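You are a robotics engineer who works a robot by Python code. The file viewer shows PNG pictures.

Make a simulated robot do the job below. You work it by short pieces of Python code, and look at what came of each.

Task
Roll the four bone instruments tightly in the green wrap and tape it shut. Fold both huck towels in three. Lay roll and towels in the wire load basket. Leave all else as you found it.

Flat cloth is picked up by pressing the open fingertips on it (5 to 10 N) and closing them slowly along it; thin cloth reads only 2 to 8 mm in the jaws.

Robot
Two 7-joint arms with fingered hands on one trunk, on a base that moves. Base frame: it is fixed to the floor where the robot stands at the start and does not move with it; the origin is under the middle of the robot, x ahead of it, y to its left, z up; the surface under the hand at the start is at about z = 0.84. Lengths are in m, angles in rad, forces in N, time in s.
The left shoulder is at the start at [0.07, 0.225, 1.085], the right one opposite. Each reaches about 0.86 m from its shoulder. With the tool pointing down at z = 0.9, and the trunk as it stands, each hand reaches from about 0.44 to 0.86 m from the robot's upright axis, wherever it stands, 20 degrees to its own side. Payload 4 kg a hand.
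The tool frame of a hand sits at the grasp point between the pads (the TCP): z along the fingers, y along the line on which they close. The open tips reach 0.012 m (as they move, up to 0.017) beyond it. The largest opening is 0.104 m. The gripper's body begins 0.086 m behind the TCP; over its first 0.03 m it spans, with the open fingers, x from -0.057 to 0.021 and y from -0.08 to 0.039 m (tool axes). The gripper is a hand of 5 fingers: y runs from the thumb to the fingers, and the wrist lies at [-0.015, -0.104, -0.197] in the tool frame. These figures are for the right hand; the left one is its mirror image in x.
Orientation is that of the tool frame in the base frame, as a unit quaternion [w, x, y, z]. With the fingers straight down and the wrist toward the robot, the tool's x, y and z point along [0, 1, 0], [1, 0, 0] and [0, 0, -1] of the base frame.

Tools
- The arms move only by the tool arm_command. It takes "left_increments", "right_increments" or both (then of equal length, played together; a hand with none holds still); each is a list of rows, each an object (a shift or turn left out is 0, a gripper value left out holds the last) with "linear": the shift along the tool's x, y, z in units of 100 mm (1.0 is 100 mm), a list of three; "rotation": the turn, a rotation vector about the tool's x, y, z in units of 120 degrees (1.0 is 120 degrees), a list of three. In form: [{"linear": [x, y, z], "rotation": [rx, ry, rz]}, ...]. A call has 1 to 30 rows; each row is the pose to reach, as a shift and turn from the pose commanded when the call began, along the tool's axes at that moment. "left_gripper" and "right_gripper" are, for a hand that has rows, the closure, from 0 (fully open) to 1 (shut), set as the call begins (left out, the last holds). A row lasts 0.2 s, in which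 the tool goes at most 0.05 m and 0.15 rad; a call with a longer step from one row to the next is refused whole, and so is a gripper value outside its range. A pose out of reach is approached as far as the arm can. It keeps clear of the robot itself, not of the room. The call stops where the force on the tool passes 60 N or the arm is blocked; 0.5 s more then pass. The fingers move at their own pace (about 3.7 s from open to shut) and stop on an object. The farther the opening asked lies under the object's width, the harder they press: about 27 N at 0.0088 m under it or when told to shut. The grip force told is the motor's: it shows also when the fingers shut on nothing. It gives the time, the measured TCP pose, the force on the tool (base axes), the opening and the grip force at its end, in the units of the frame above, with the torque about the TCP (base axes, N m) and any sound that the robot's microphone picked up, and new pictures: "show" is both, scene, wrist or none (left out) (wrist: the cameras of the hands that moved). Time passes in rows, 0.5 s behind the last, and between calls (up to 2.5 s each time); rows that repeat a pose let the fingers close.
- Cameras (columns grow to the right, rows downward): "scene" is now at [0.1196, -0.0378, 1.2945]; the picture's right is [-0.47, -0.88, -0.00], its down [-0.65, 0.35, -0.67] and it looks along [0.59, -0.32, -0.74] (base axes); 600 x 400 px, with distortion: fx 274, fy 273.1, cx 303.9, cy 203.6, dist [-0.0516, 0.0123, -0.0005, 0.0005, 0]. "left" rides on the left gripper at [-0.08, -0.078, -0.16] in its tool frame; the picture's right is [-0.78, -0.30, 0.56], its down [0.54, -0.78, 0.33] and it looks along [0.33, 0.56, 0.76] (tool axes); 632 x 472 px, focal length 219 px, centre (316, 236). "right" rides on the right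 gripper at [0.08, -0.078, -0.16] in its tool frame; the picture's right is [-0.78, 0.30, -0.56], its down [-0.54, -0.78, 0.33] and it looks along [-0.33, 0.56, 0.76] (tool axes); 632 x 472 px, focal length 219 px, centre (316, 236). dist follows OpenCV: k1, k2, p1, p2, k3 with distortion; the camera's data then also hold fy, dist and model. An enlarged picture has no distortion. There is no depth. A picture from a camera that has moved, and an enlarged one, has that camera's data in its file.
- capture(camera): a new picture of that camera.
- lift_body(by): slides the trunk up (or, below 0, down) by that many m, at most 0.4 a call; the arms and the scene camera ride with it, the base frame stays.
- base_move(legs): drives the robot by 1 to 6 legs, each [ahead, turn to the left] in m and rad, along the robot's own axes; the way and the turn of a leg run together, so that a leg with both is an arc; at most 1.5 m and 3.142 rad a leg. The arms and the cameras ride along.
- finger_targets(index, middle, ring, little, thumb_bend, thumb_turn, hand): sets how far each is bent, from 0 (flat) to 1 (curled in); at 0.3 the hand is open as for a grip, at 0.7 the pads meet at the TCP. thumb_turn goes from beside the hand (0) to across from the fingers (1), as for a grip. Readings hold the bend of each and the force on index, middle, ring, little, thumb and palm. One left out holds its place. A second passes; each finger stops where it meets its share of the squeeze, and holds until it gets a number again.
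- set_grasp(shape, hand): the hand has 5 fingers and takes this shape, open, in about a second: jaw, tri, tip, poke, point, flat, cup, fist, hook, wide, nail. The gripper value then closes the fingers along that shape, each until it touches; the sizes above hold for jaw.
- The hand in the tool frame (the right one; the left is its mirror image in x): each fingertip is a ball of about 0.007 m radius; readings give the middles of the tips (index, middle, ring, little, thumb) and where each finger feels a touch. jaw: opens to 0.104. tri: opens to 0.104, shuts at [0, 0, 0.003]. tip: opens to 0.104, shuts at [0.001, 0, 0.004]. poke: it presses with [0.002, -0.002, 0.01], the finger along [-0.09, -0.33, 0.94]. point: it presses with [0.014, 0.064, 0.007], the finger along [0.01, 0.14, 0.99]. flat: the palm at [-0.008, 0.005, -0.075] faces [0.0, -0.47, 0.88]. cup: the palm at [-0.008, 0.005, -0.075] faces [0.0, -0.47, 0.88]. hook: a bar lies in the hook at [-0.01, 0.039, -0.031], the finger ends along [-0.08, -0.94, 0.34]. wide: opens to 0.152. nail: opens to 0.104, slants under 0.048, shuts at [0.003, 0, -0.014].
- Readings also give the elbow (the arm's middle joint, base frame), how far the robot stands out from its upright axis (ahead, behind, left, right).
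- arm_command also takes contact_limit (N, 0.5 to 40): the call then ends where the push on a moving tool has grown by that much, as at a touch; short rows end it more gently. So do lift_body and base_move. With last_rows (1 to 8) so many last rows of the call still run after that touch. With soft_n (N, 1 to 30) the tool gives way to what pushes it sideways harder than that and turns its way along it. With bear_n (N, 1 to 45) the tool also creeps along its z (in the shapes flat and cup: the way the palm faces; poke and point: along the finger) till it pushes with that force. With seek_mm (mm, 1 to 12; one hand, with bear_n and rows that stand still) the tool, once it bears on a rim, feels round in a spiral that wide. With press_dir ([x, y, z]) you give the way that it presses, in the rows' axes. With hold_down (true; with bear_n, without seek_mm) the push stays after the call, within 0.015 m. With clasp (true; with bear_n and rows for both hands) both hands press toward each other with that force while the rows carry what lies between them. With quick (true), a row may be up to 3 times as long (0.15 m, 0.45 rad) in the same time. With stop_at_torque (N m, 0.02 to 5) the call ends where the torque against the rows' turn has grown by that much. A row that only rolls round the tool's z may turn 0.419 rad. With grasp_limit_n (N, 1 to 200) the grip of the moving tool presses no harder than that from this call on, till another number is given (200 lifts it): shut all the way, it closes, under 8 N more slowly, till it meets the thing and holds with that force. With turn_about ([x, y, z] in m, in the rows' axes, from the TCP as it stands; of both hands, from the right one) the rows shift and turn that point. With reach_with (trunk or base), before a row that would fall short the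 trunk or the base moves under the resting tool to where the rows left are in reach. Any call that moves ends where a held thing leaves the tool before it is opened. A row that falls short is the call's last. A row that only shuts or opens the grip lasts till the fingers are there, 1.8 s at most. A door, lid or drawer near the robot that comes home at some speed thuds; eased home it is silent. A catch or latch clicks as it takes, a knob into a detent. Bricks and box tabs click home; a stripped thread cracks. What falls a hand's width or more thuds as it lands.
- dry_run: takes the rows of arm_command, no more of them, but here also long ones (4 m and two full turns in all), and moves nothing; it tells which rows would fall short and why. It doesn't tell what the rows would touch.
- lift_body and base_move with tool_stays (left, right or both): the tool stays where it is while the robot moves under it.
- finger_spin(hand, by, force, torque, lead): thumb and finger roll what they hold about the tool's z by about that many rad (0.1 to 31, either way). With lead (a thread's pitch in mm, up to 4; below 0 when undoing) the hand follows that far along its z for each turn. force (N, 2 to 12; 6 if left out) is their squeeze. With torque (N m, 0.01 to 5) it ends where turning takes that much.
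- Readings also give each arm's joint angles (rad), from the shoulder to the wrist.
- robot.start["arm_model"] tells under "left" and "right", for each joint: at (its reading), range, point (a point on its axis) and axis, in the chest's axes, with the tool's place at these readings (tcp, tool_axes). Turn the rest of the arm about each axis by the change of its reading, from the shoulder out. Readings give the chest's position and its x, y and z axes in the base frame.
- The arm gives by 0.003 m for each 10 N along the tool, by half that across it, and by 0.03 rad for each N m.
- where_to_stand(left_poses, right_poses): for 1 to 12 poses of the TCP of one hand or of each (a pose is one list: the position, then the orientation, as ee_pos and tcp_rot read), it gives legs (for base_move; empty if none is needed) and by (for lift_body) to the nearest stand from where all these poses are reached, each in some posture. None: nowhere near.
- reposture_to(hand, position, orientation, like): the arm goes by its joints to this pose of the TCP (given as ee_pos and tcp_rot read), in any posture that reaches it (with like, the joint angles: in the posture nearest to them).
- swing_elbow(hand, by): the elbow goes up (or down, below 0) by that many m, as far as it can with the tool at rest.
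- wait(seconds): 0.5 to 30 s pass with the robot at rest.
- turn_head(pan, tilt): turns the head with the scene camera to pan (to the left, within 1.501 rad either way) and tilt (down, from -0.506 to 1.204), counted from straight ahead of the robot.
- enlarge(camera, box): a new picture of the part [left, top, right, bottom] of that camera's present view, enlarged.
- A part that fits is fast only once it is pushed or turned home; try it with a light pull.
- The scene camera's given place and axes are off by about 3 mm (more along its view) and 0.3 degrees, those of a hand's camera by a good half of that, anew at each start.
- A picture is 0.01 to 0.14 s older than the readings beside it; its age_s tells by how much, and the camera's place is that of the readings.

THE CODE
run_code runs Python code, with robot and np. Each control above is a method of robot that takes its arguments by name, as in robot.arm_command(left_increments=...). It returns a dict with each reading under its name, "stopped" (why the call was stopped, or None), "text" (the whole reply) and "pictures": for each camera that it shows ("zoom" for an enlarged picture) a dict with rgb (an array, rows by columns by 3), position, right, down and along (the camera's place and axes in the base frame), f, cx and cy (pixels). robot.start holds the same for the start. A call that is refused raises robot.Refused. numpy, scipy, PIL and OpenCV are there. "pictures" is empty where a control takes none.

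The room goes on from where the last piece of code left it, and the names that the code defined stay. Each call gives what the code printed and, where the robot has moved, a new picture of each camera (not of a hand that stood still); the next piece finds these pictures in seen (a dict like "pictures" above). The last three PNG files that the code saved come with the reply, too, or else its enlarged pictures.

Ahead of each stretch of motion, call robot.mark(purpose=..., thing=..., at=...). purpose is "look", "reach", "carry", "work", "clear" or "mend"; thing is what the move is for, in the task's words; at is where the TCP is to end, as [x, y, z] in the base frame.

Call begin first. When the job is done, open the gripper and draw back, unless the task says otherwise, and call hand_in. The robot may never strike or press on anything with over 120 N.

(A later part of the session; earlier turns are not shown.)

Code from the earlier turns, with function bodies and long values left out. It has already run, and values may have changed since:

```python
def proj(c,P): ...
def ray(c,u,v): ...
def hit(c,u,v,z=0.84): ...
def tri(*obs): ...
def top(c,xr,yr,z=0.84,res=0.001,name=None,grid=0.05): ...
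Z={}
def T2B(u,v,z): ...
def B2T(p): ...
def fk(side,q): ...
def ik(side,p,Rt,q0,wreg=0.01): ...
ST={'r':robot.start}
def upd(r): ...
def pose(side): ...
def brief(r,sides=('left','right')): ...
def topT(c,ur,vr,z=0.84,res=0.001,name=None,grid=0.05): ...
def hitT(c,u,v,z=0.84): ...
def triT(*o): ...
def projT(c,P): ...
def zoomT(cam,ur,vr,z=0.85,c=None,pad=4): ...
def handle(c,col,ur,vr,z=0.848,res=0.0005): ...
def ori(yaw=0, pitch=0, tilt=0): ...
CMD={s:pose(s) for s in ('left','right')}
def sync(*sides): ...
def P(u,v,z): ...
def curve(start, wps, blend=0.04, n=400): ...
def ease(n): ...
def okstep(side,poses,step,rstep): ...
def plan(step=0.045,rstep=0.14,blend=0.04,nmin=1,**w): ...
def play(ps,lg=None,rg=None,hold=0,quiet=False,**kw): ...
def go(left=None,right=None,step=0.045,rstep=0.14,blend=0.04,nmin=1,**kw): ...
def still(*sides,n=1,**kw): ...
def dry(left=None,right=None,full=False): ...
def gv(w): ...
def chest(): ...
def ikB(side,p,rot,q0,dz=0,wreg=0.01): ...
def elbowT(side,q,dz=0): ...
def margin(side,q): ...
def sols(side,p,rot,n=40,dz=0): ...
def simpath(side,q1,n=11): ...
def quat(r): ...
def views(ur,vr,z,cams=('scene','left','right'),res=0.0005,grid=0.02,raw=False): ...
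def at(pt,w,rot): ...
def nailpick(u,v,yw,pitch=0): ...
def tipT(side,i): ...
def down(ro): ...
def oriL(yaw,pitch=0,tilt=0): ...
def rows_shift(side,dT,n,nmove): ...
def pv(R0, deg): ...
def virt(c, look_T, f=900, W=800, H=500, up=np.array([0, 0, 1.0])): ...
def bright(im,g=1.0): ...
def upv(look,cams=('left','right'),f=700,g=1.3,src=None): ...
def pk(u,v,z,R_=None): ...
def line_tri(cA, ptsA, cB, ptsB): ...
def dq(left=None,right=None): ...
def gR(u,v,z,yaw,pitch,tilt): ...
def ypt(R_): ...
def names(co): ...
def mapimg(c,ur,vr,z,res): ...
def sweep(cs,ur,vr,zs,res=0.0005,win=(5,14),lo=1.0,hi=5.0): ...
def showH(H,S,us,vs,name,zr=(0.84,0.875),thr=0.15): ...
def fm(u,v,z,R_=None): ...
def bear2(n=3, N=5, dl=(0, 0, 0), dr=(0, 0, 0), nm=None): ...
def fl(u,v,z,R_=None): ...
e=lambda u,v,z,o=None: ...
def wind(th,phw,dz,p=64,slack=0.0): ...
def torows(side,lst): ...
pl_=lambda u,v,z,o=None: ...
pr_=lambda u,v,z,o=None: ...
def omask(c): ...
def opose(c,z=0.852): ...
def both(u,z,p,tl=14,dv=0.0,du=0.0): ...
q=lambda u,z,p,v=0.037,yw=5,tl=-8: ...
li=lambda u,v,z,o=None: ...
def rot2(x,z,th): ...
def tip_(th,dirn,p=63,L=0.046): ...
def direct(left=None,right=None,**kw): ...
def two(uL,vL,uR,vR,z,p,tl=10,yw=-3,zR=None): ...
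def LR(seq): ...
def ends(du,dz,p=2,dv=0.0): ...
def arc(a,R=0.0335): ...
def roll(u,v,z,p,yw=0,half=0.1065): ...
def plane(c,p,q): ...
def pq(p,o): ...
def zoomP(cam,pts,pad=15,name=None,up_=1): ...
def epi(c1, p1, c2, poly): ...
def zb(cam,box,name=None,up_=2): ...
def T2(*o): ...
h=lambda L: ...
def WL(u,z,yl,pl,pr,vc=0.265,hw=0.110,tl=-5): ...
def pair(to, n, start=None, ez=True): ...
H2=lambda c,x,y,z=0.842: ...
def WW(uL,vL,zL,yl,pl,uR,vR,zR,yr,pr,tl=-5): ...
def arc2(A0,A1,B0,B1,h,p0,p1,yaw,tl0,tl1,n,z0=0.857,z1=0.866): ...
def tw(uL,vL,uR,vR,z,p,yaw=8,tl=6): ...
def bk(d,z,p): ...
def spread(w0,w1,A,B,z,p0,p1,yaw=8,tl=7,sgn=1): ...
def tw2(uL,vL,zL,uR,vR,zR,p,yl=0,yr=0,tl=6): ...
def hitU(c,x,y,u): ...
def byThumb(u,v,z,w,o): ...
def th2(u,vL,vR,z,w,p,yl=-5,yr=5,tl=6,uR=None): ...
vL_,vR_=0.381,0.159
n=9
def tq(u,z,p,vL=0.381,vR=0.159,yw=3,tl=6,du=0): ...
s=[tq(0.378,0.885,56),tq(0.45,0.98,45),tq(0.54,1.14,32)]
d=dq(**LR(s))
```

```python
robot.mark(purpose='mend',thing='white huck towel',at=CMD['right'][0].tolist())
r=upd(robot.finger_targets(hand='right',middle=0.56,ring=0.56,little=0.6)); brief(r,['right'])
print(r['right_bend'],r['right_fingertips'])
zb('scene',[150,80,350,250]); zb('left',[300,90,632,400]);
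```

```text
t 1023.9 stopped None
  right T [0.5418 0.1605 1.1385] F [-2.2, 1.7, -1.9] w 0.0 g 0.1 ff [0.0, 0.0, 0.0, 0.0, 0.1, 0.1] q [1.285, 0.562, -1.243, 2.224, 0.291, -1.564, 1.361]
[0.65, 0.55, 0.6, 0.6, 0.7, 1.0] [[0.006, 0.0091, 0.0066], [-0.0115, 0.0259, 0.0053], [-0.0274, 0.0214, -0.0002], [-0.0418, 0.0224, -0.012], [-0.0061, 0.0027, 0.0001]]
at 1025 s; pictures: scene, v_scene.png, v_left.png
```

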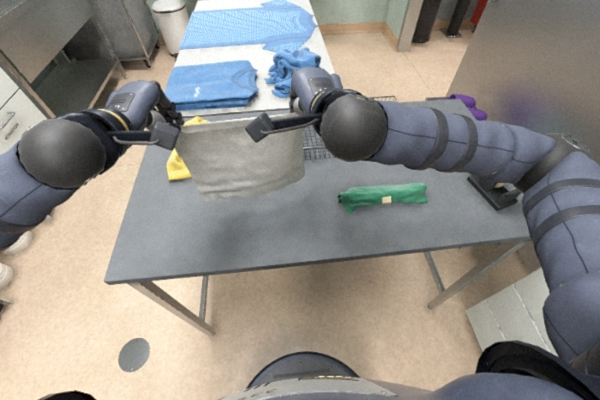

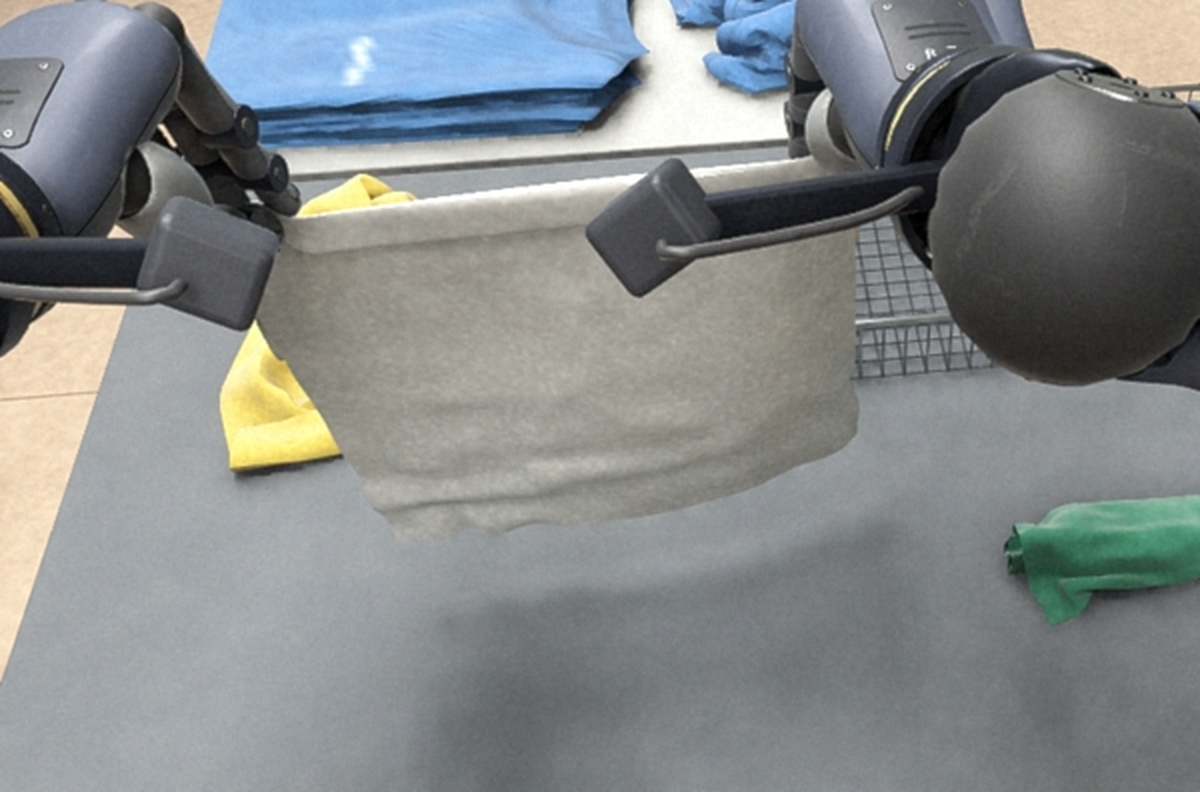

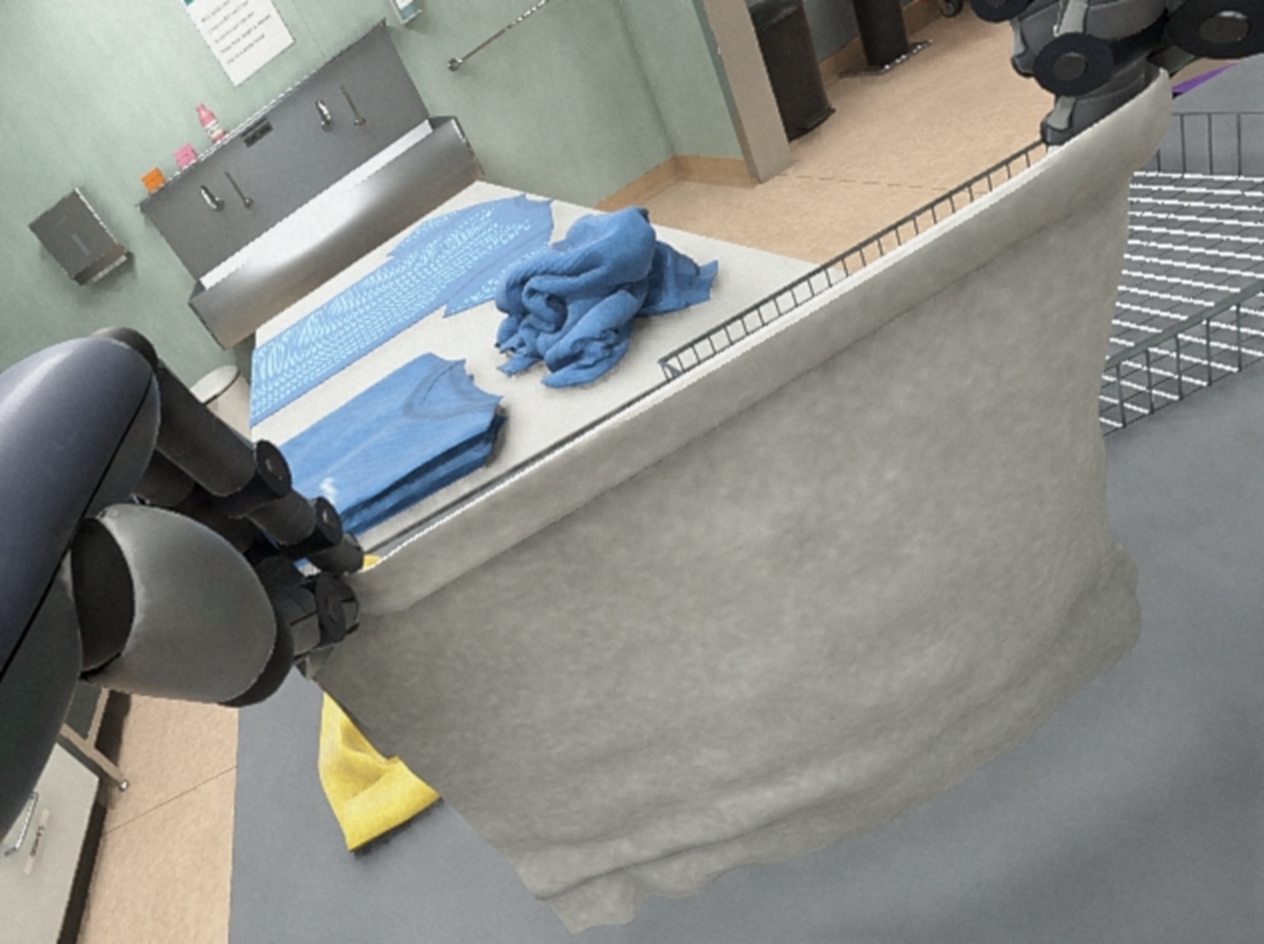

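```python
zb('left',[540,80,632,170]); zb('right',[255,225,375,330]); zb('scene',[265,90,325,140]);
```

```text
at 1028 s; pictures: v_left.png, v_right.png, v_scene.png
```

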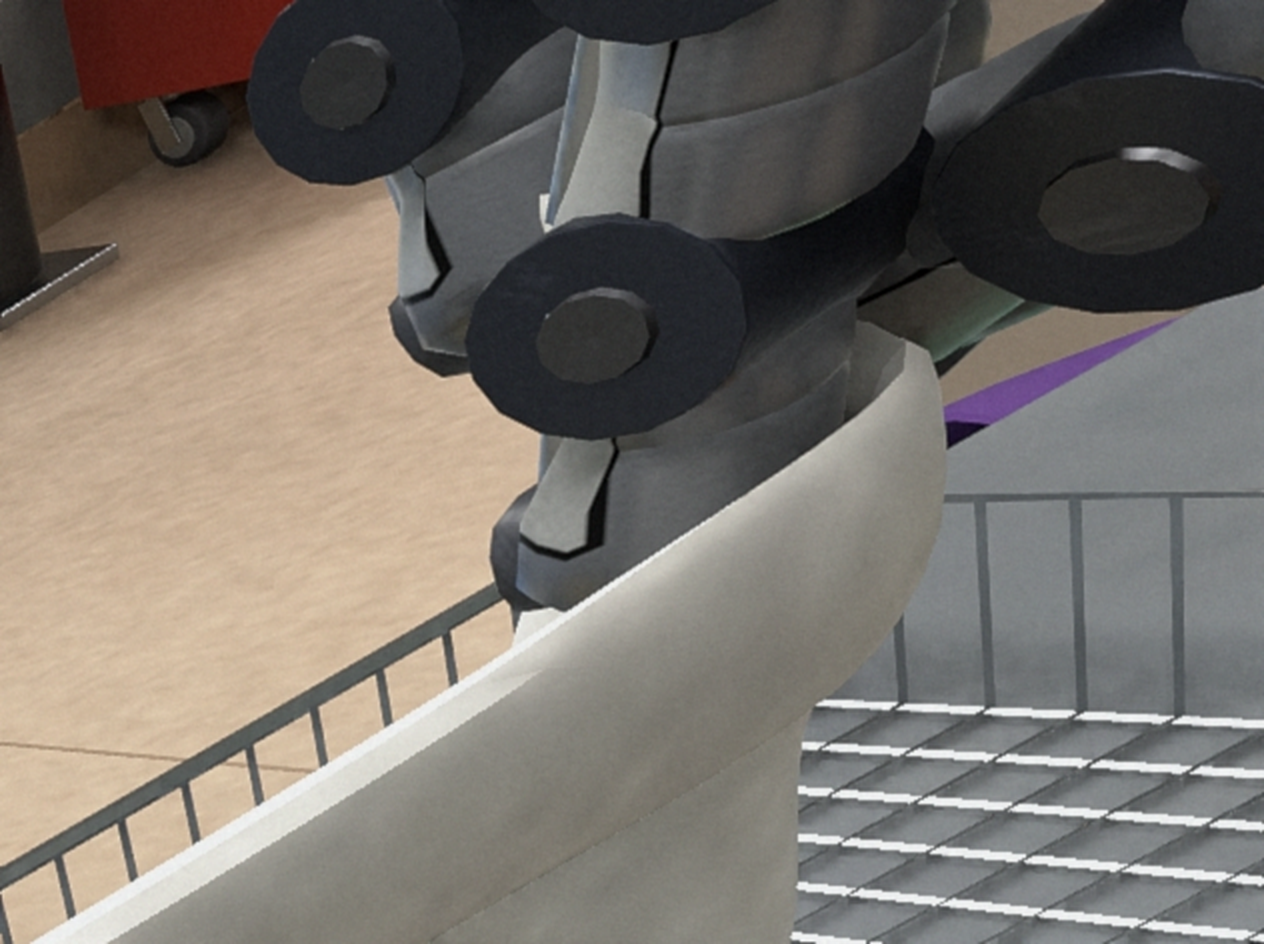

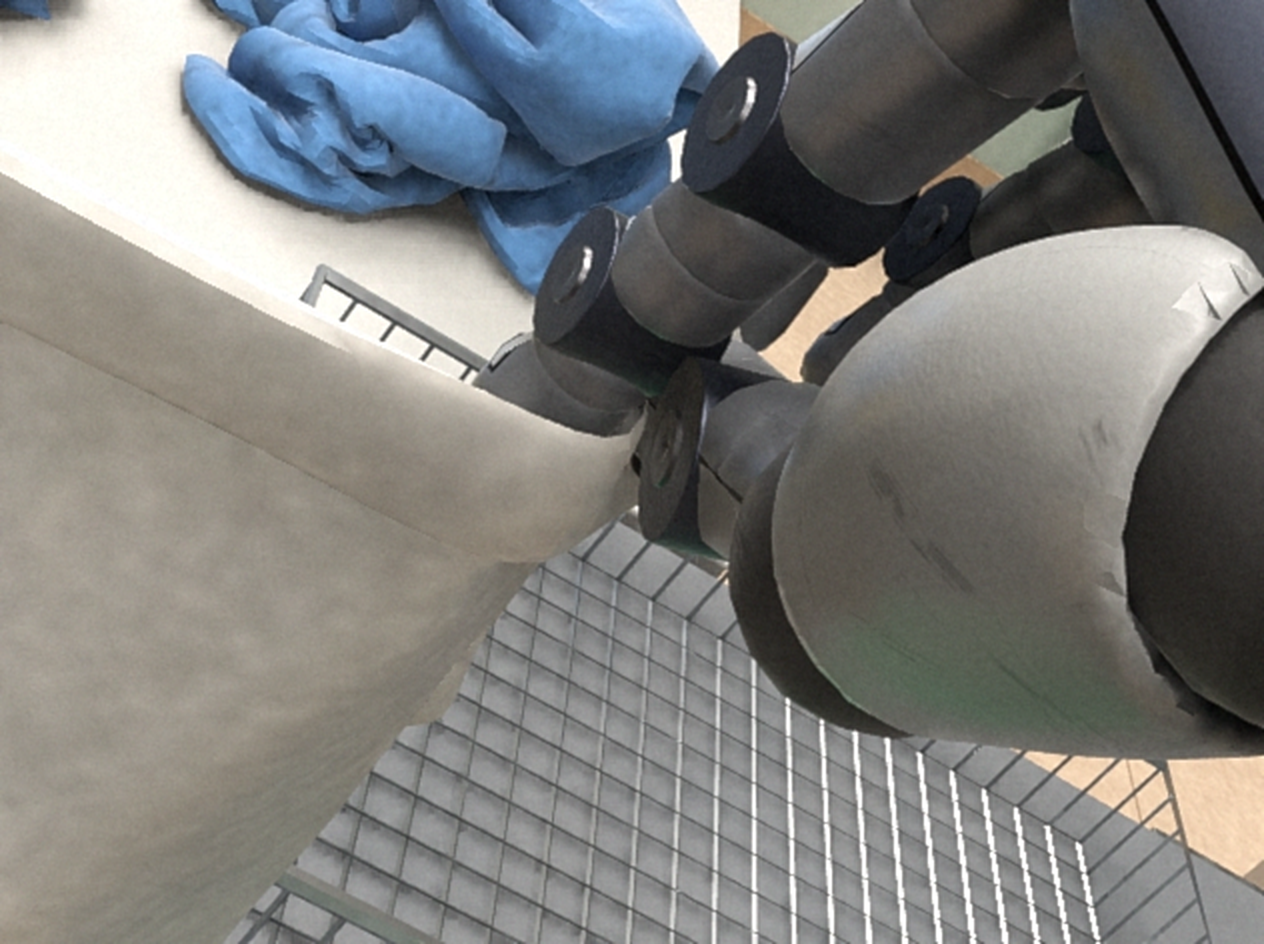

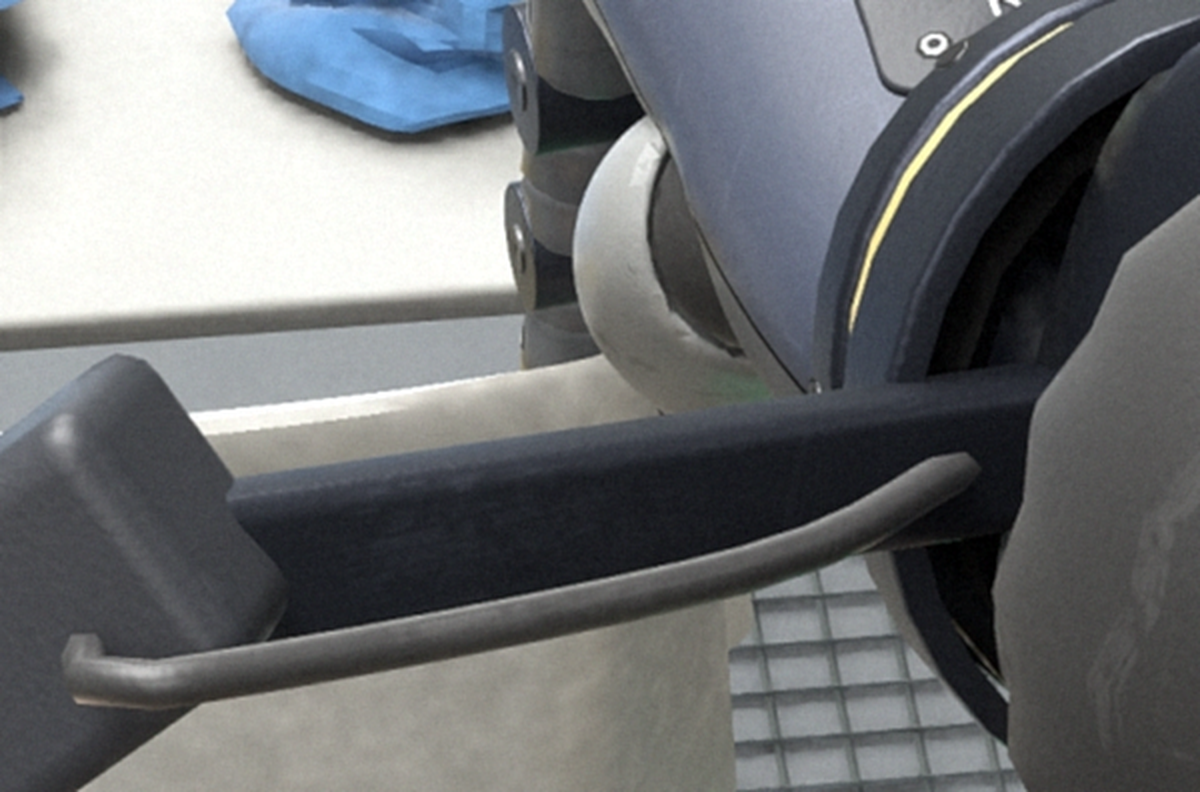

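```python
zb('scene',[150,80,350,250]); zb('left',[300,150,632,430]); zb('right',[0,150,332,430]);
```

```text
at 1028 s; pictures: v_scene.png, v_left.png, v_right.png
```

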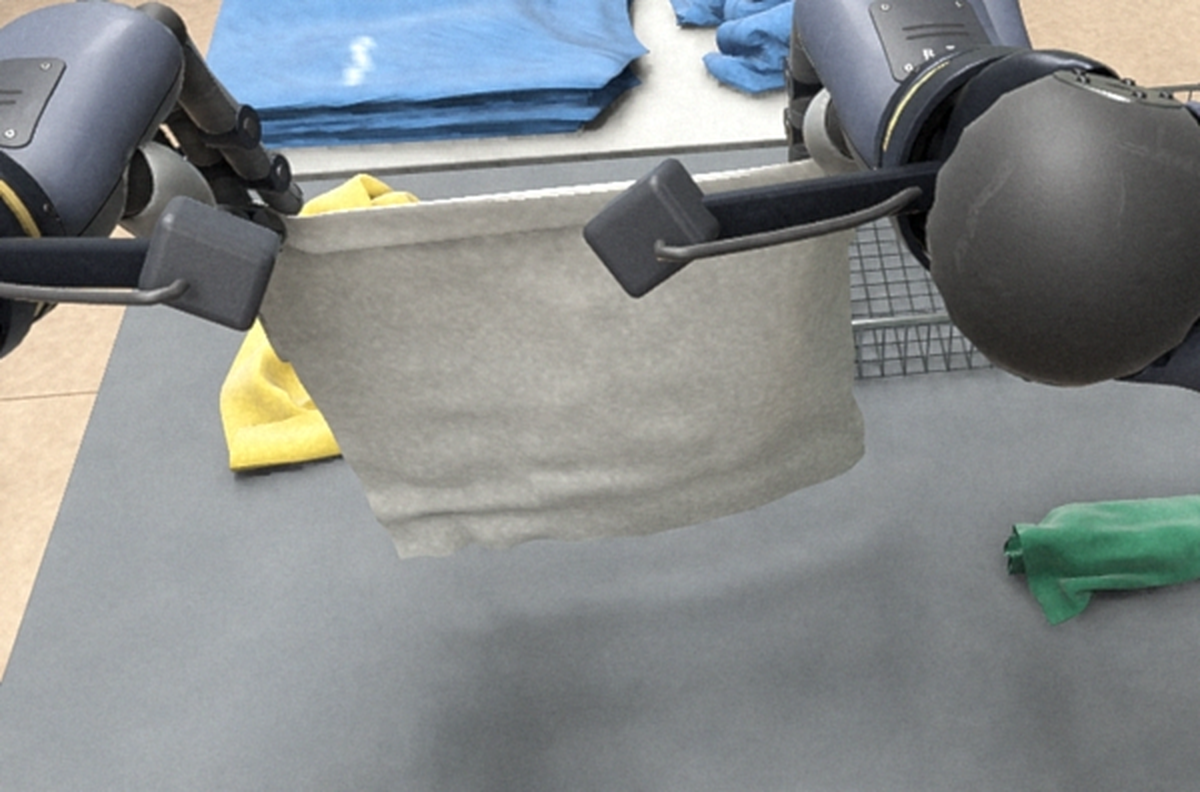

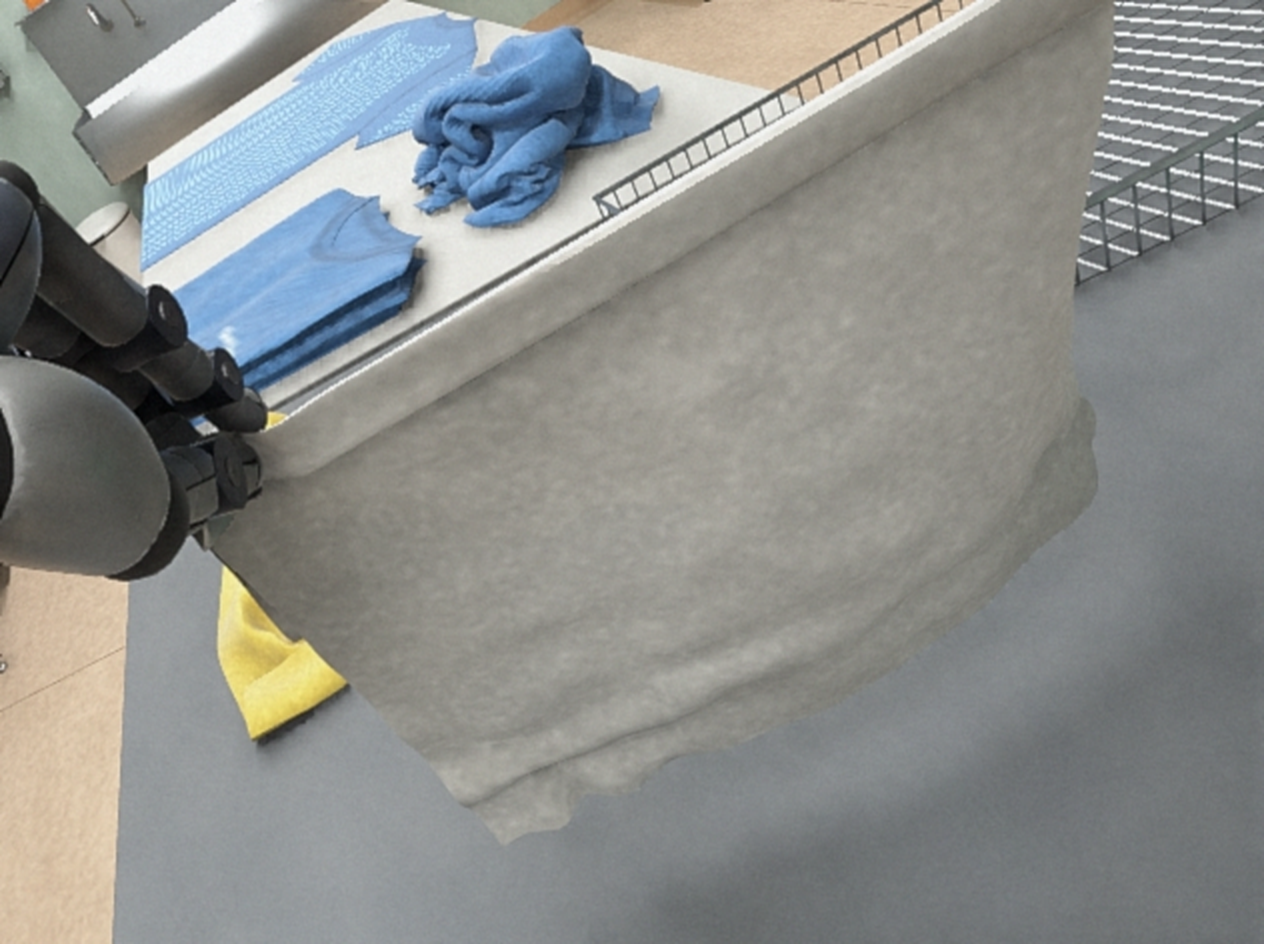

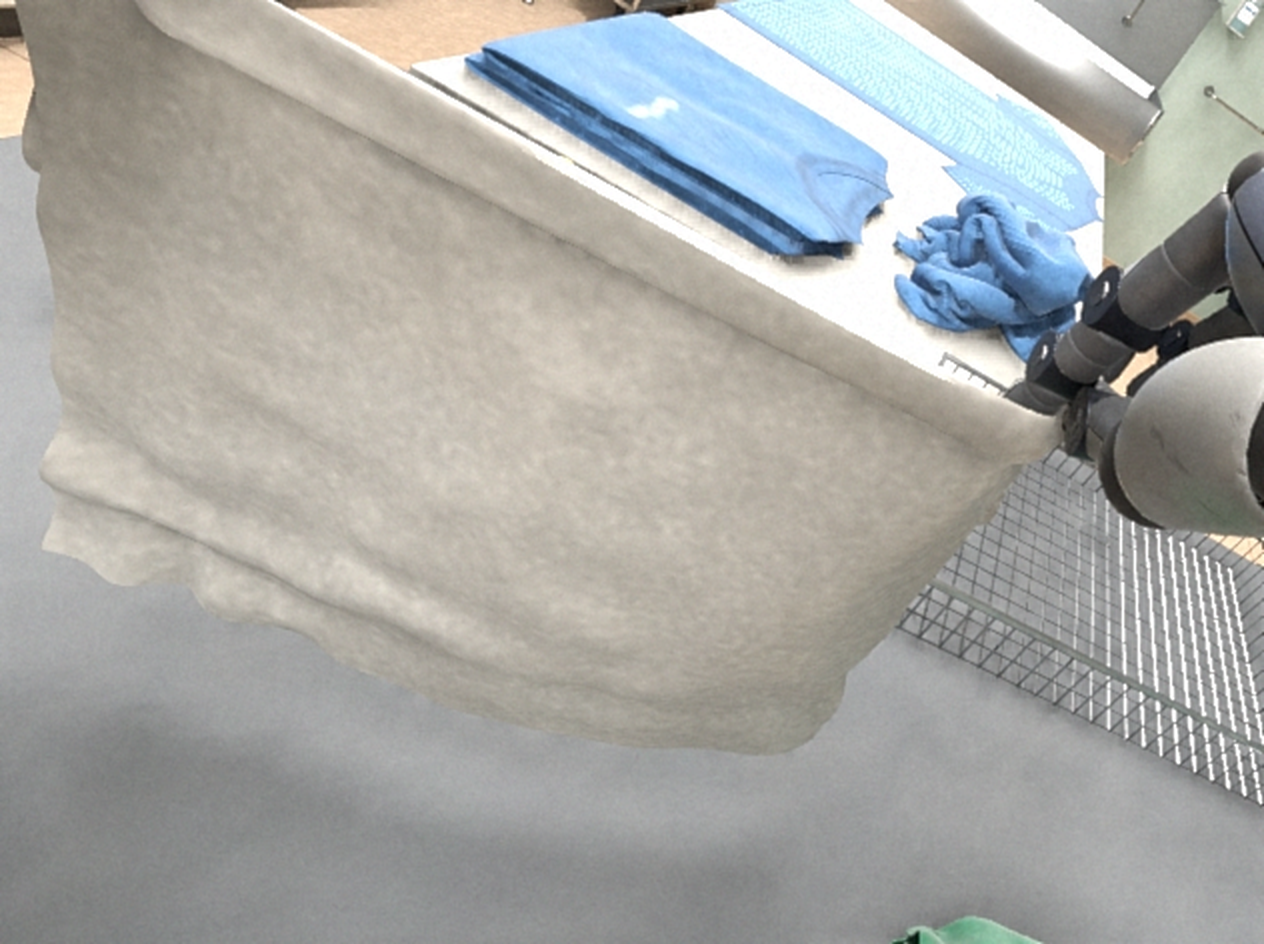

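```python
print('BL',T2(('scene',401,558),('left',506,845),('right',42,549)))
print('BR',T2(('scene',862,457),('left',1093,503),('right',800,748)))
print('inner L',T2(('scene',287,362),('left',298,642),('right',35,171)))
print('inner R?',epi(Z['right'],(990/2,522/2),Z['scene'],h([(850,230),(852,300),(856,400)])))
print('top',T2(('left',300,410),('scene',330,212)))
```

```text
BL (array([0.549 , 0.3984, 0.8974]), array([0.0041, 0.0011, 0.0035]))
BR (array([0.5953, 0.1378, 0.8838]), array([0.0059, 0.0081, 0.0025]))
inner L (array([0.5477, 0.4048, 1.0486]), array([0.0046, 0.0026, 0.0033]))
inner R? (array([0.5799, 0.1439, 1.0693]), np.float64(0.0004), array([425., 115.]))
top (array([0.5769, 0.3679, 1.1028]), array([0.0014, 0.0014]))
at 1028 s; pictures: none, as the robot has not moved
```

```python
def tq(u,z,p,vL=0.381,vR=0.162,yw=3,tl=6,du=0): return (P(u+du,vL,z),ori(-yw,p,tl)),(P(u-du,vR,z),ori(yw,p,-tl))
s=[tq(0.515,1.10,32),tq(0.465,1.065,30),tq(0.372,0.982,20)]
s2=[tq(0.355,0.96,10),tq(0.40,0.94,-10),tq(0.45,0.895,-32),tq(0.468,0.868,-45)]
d=dq(**LR(s+s2)); print(d)
if 'every' in dq(**LR(s)):
    robot.mark(purpose='work',thing='white huck towel',at=P(0.372,0.27,0.982).tolist())
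    go(**LR(s),step=0.018)
    zb('scene',[170,170,345,310]); topT(Z['scene'],(0.30,0.58),(0.09,0.45),z=0.843,res=0.0004,name='v_top.png',grid=0.02)
```

```text
left hand would fall short: row 3, 4, 5, 6, 7, 8 (row 3: joint 4 at its end (1 is at the shoulder); short by 0.034 m and 0.017 rad; another posture of the arm reaches the last pose; with reach_with the robot looks for a place from which the rows are in reach)
at 1028 s; pictures: scene
```

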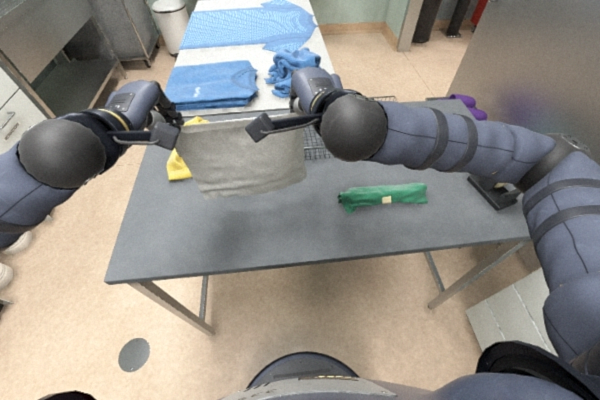

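```python
ok=None
for ps in [(22,10,-8),(18,0,-18),(15,-8,-25)]:
    s=[tq(0.515,1.10,ps[0]),tq(0.465,1.065,ps[1]),tq(0.372,0.982,ps[2])]
    s2=[tq(0.355,0.96,ps[2]-5),tq(0.40,0.94,ps[2]-12),tq(0.45,0.895,-38),tq(0.468,0.868,-45)]
    d=dq(**LR(s+s2)); print(ps,d[:200])
    if 'every' in d: ok=ps; break
```

```text
(22, 10, -8) every row is in reach
at 1028 s; pictures: scene
```

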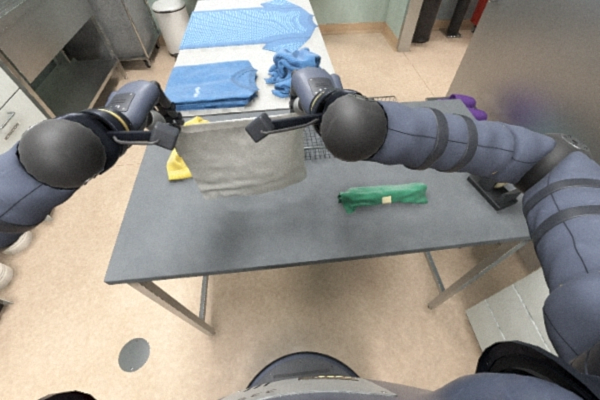

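```python
robot.mark(purpose='work',thing='white huck towel',at=P(0.372,0.27,0.982).tolist())
go(**LR(s),step=0.018)
zb('scene',[170,170,345,310]); topT(Z['scene'],(0.30,0.58),(0.09,0.45),z=0.843,res=0.0004,name='v_top.png',grid=0.02)
```

```text
t 1031.1 stopped None
  left T [0.3743 0.3801 0.9825] F [-2.8, -2.7, 0.4] w 0.0 g 22.0 ff [0.1, 0.0, 0.0, 0.0, 0.1, 0.1] q [0.73, 1.033, -0.878, 2.512, 0.826, -1.588, 1.232]
  right T [0.3718 0.1621 0.9824] F [0.4, 3.2, 0.5] w 0.002 g 0.1 ff [0.0, 0.0, 0.1, 0.1, 0.1, 0.0] q [1.042, 0.522, -1.274, 2.368, 0.717, -1.819, 1.55]
at 1031 s; pictures: scene, right, left, v_scene.png, v_top.png
```

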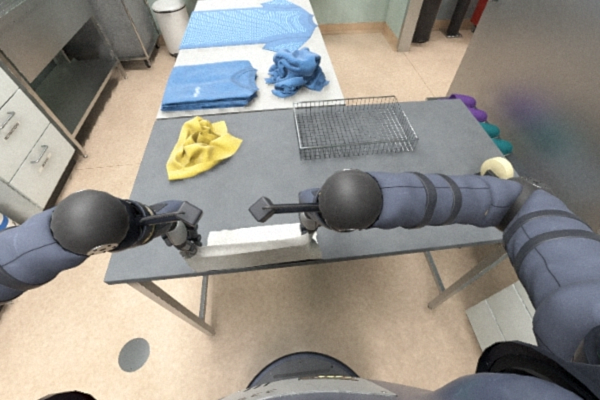

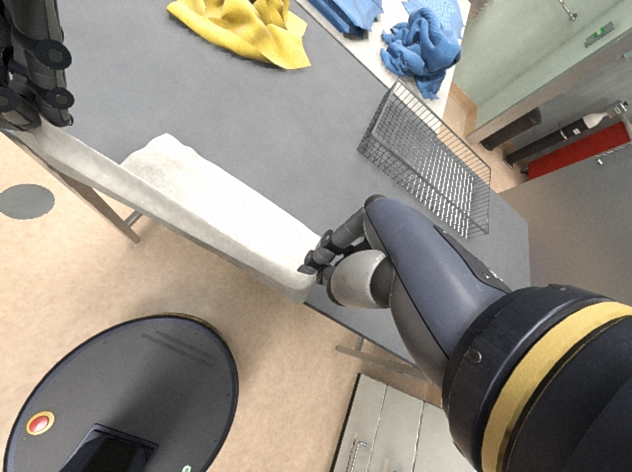

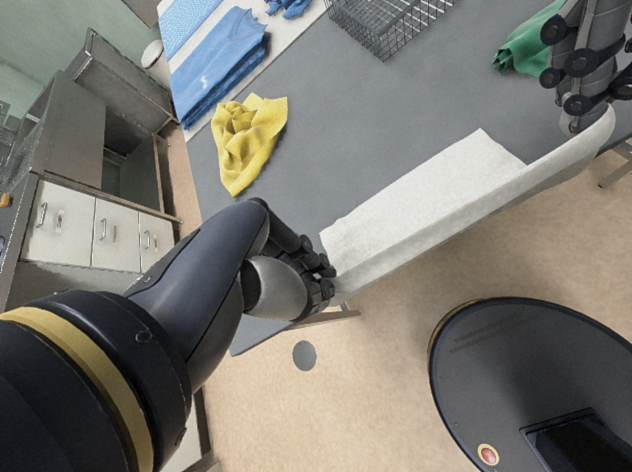

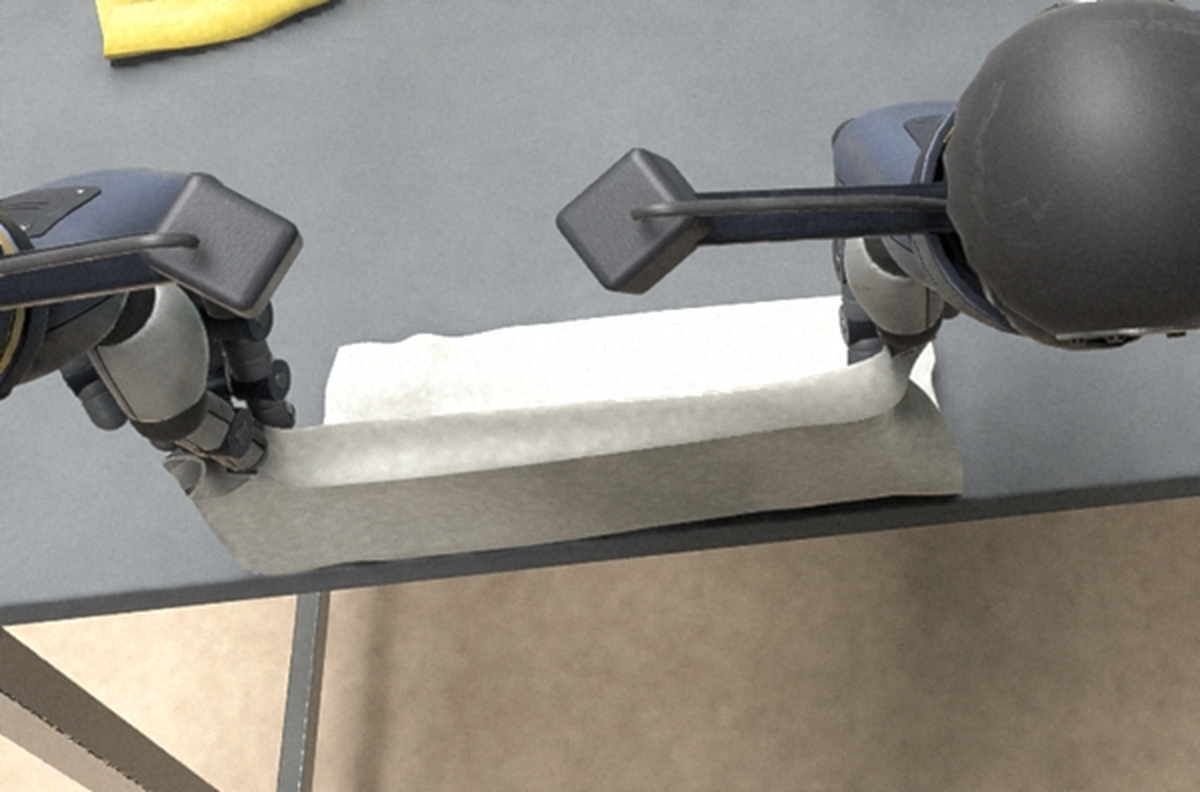

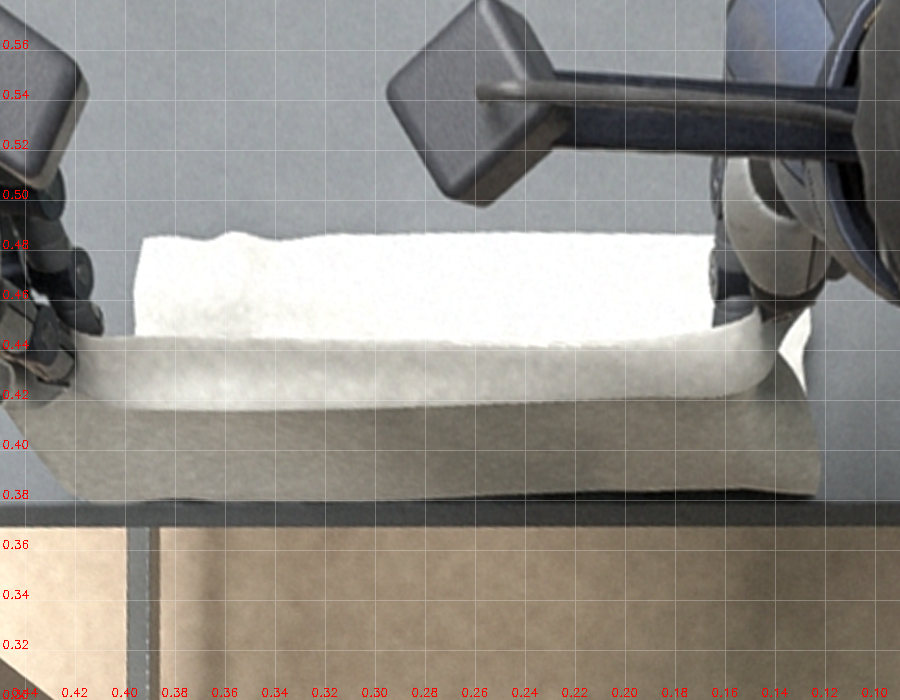

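```python
s2=[tq(0.360,0.964,-13),tq(0.40,0.942,-22),tq(0.450,0.899,-37),tq(0.472,0.870,-45)]
print(dq(**LR(s2)))
robot.mark(purpose='work',thing='white huck towel',at=P(0.472,0.27,0.87).tolist())
go(**LR(s2),step=0.011,blend=0.03)
zb('scene',[170,170,345,310]); topT(Z['scene'],(0.30,0.58),(0.09,0.45),z=0.85,res=0.0004,name='v_top.png',grid=0.02)
```

```text
every row is in reach
t 1035.8 stopped None
  left T [0.4681 0.3801 0.8701] F [-3.8, -2.9, -0.4] w 0.0 g 21.9 ff [0.0, 0.0, 0.0, 0.0, 0.0, 0.0] q [0.876, 0.621, -1.0, 1.518, 1.168, -1.698, 0.756]
  right T [0.47   0.1628 0.872 ] F [-2.4, 5.7, 7.5] w 0.0024 g 3.8 ff [0.0, 7.2, 0.0, 0.0, 0.0, 0.0] q [1.026, 0.316, -1.215, 1.367, 1.197, -1.637, 0.956]
at 1036 s; pictures: scene, right, left, v_scene.png, v_top.png
```

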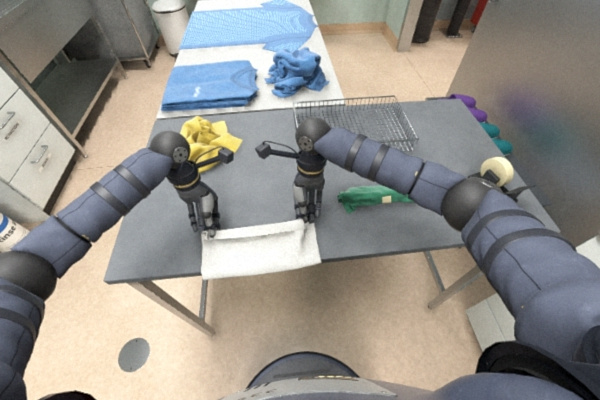

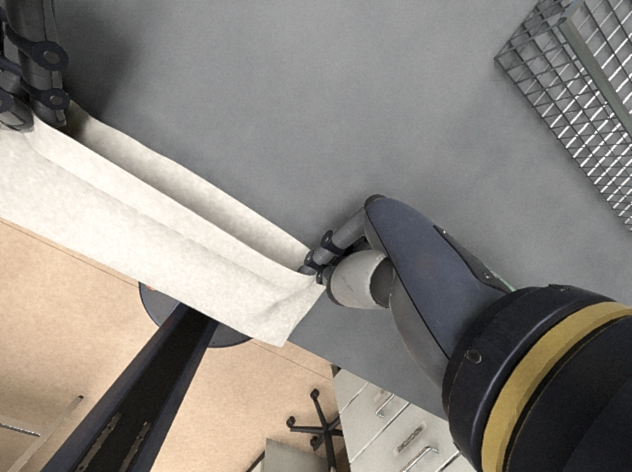

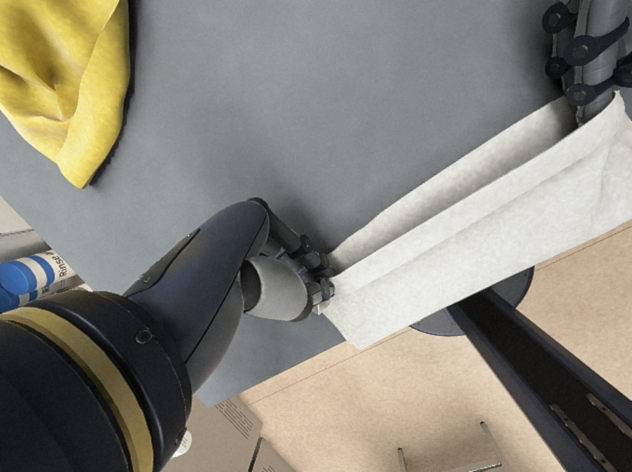

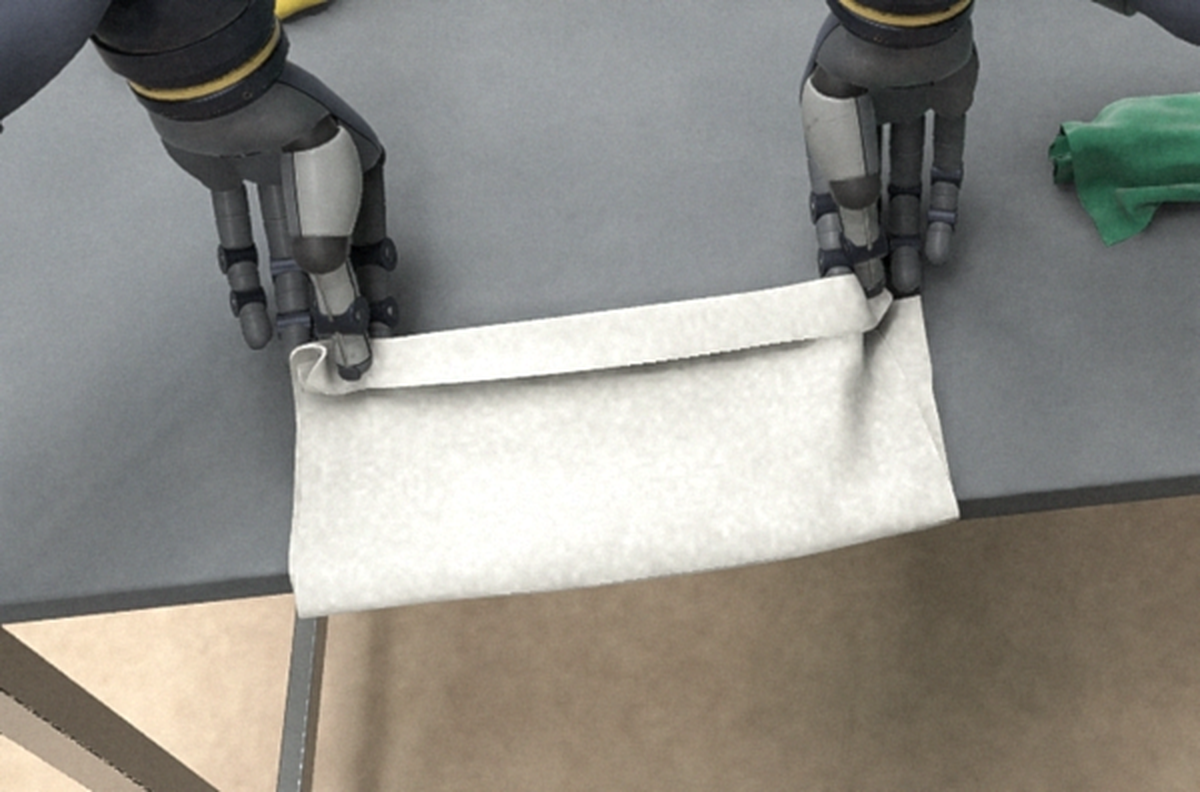

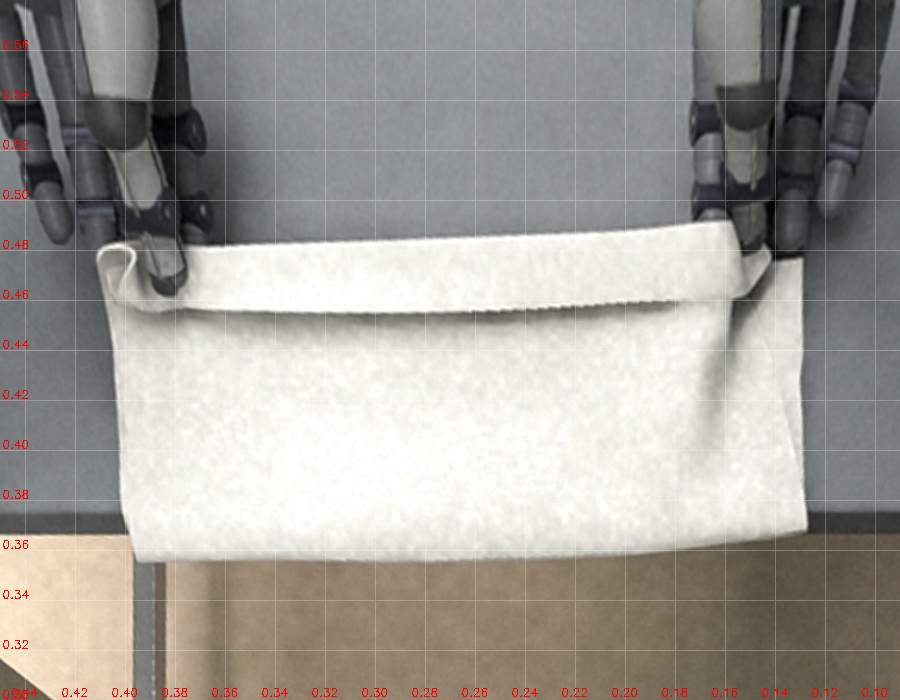

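```python
robot.mark(purpose='clear',thing='white huck towel',at=P(0.53,0.27,0.91).tolist())
s=[tq(0.473,0.873,-45),tq(0.475,0.874,-45),tq(0.478,0.875,-45),tq(0.484,0.876,-45),tq(0.494,0.878,-44),tq(0.508,0.884,-42),tq(0.522,0.897,-38),tq(0.532,0.915,-32)]
direct(**LR(s),lg=gv(0.016),rg=gv(0.018))
print(ST['r']['right_bend'])
zb('scene',[170,170,345,310]); topT(Z['scene'],(0.30,0.58),(0.09,0.45),z=0.85,res=0.0004,name='v_top.png',grid=0.02)
```

```text
t 1038.4 stopped None
  left T [0.5333 0.3817 0.9149] F [-3.3, 0.3, 0.2] w 0.0164 g 0.0 ff [0.0, 0.1, 0.0, 0.1, 0.1, 0.1] q [0.979, 0.627, -0.983, 1.513, 1.098, -1.611, 0.723]
  right T [0.5325 0.1611 0.9123] F [-0.4, 1.4, -2.5] w 0.0172 g 0.0 ff [0.0, 0.1, 0.0, 0.1, 0.0, 0.0] q [1.124, 0.325, -1.211, 1.374, 1.105, -1.557, 0.939]
[0.63, 0.63, 0.63, 0.63, 0.63, 1.0]
at 1038 s; pictures: scene, right, left, v_scene.png, v_top.png
```

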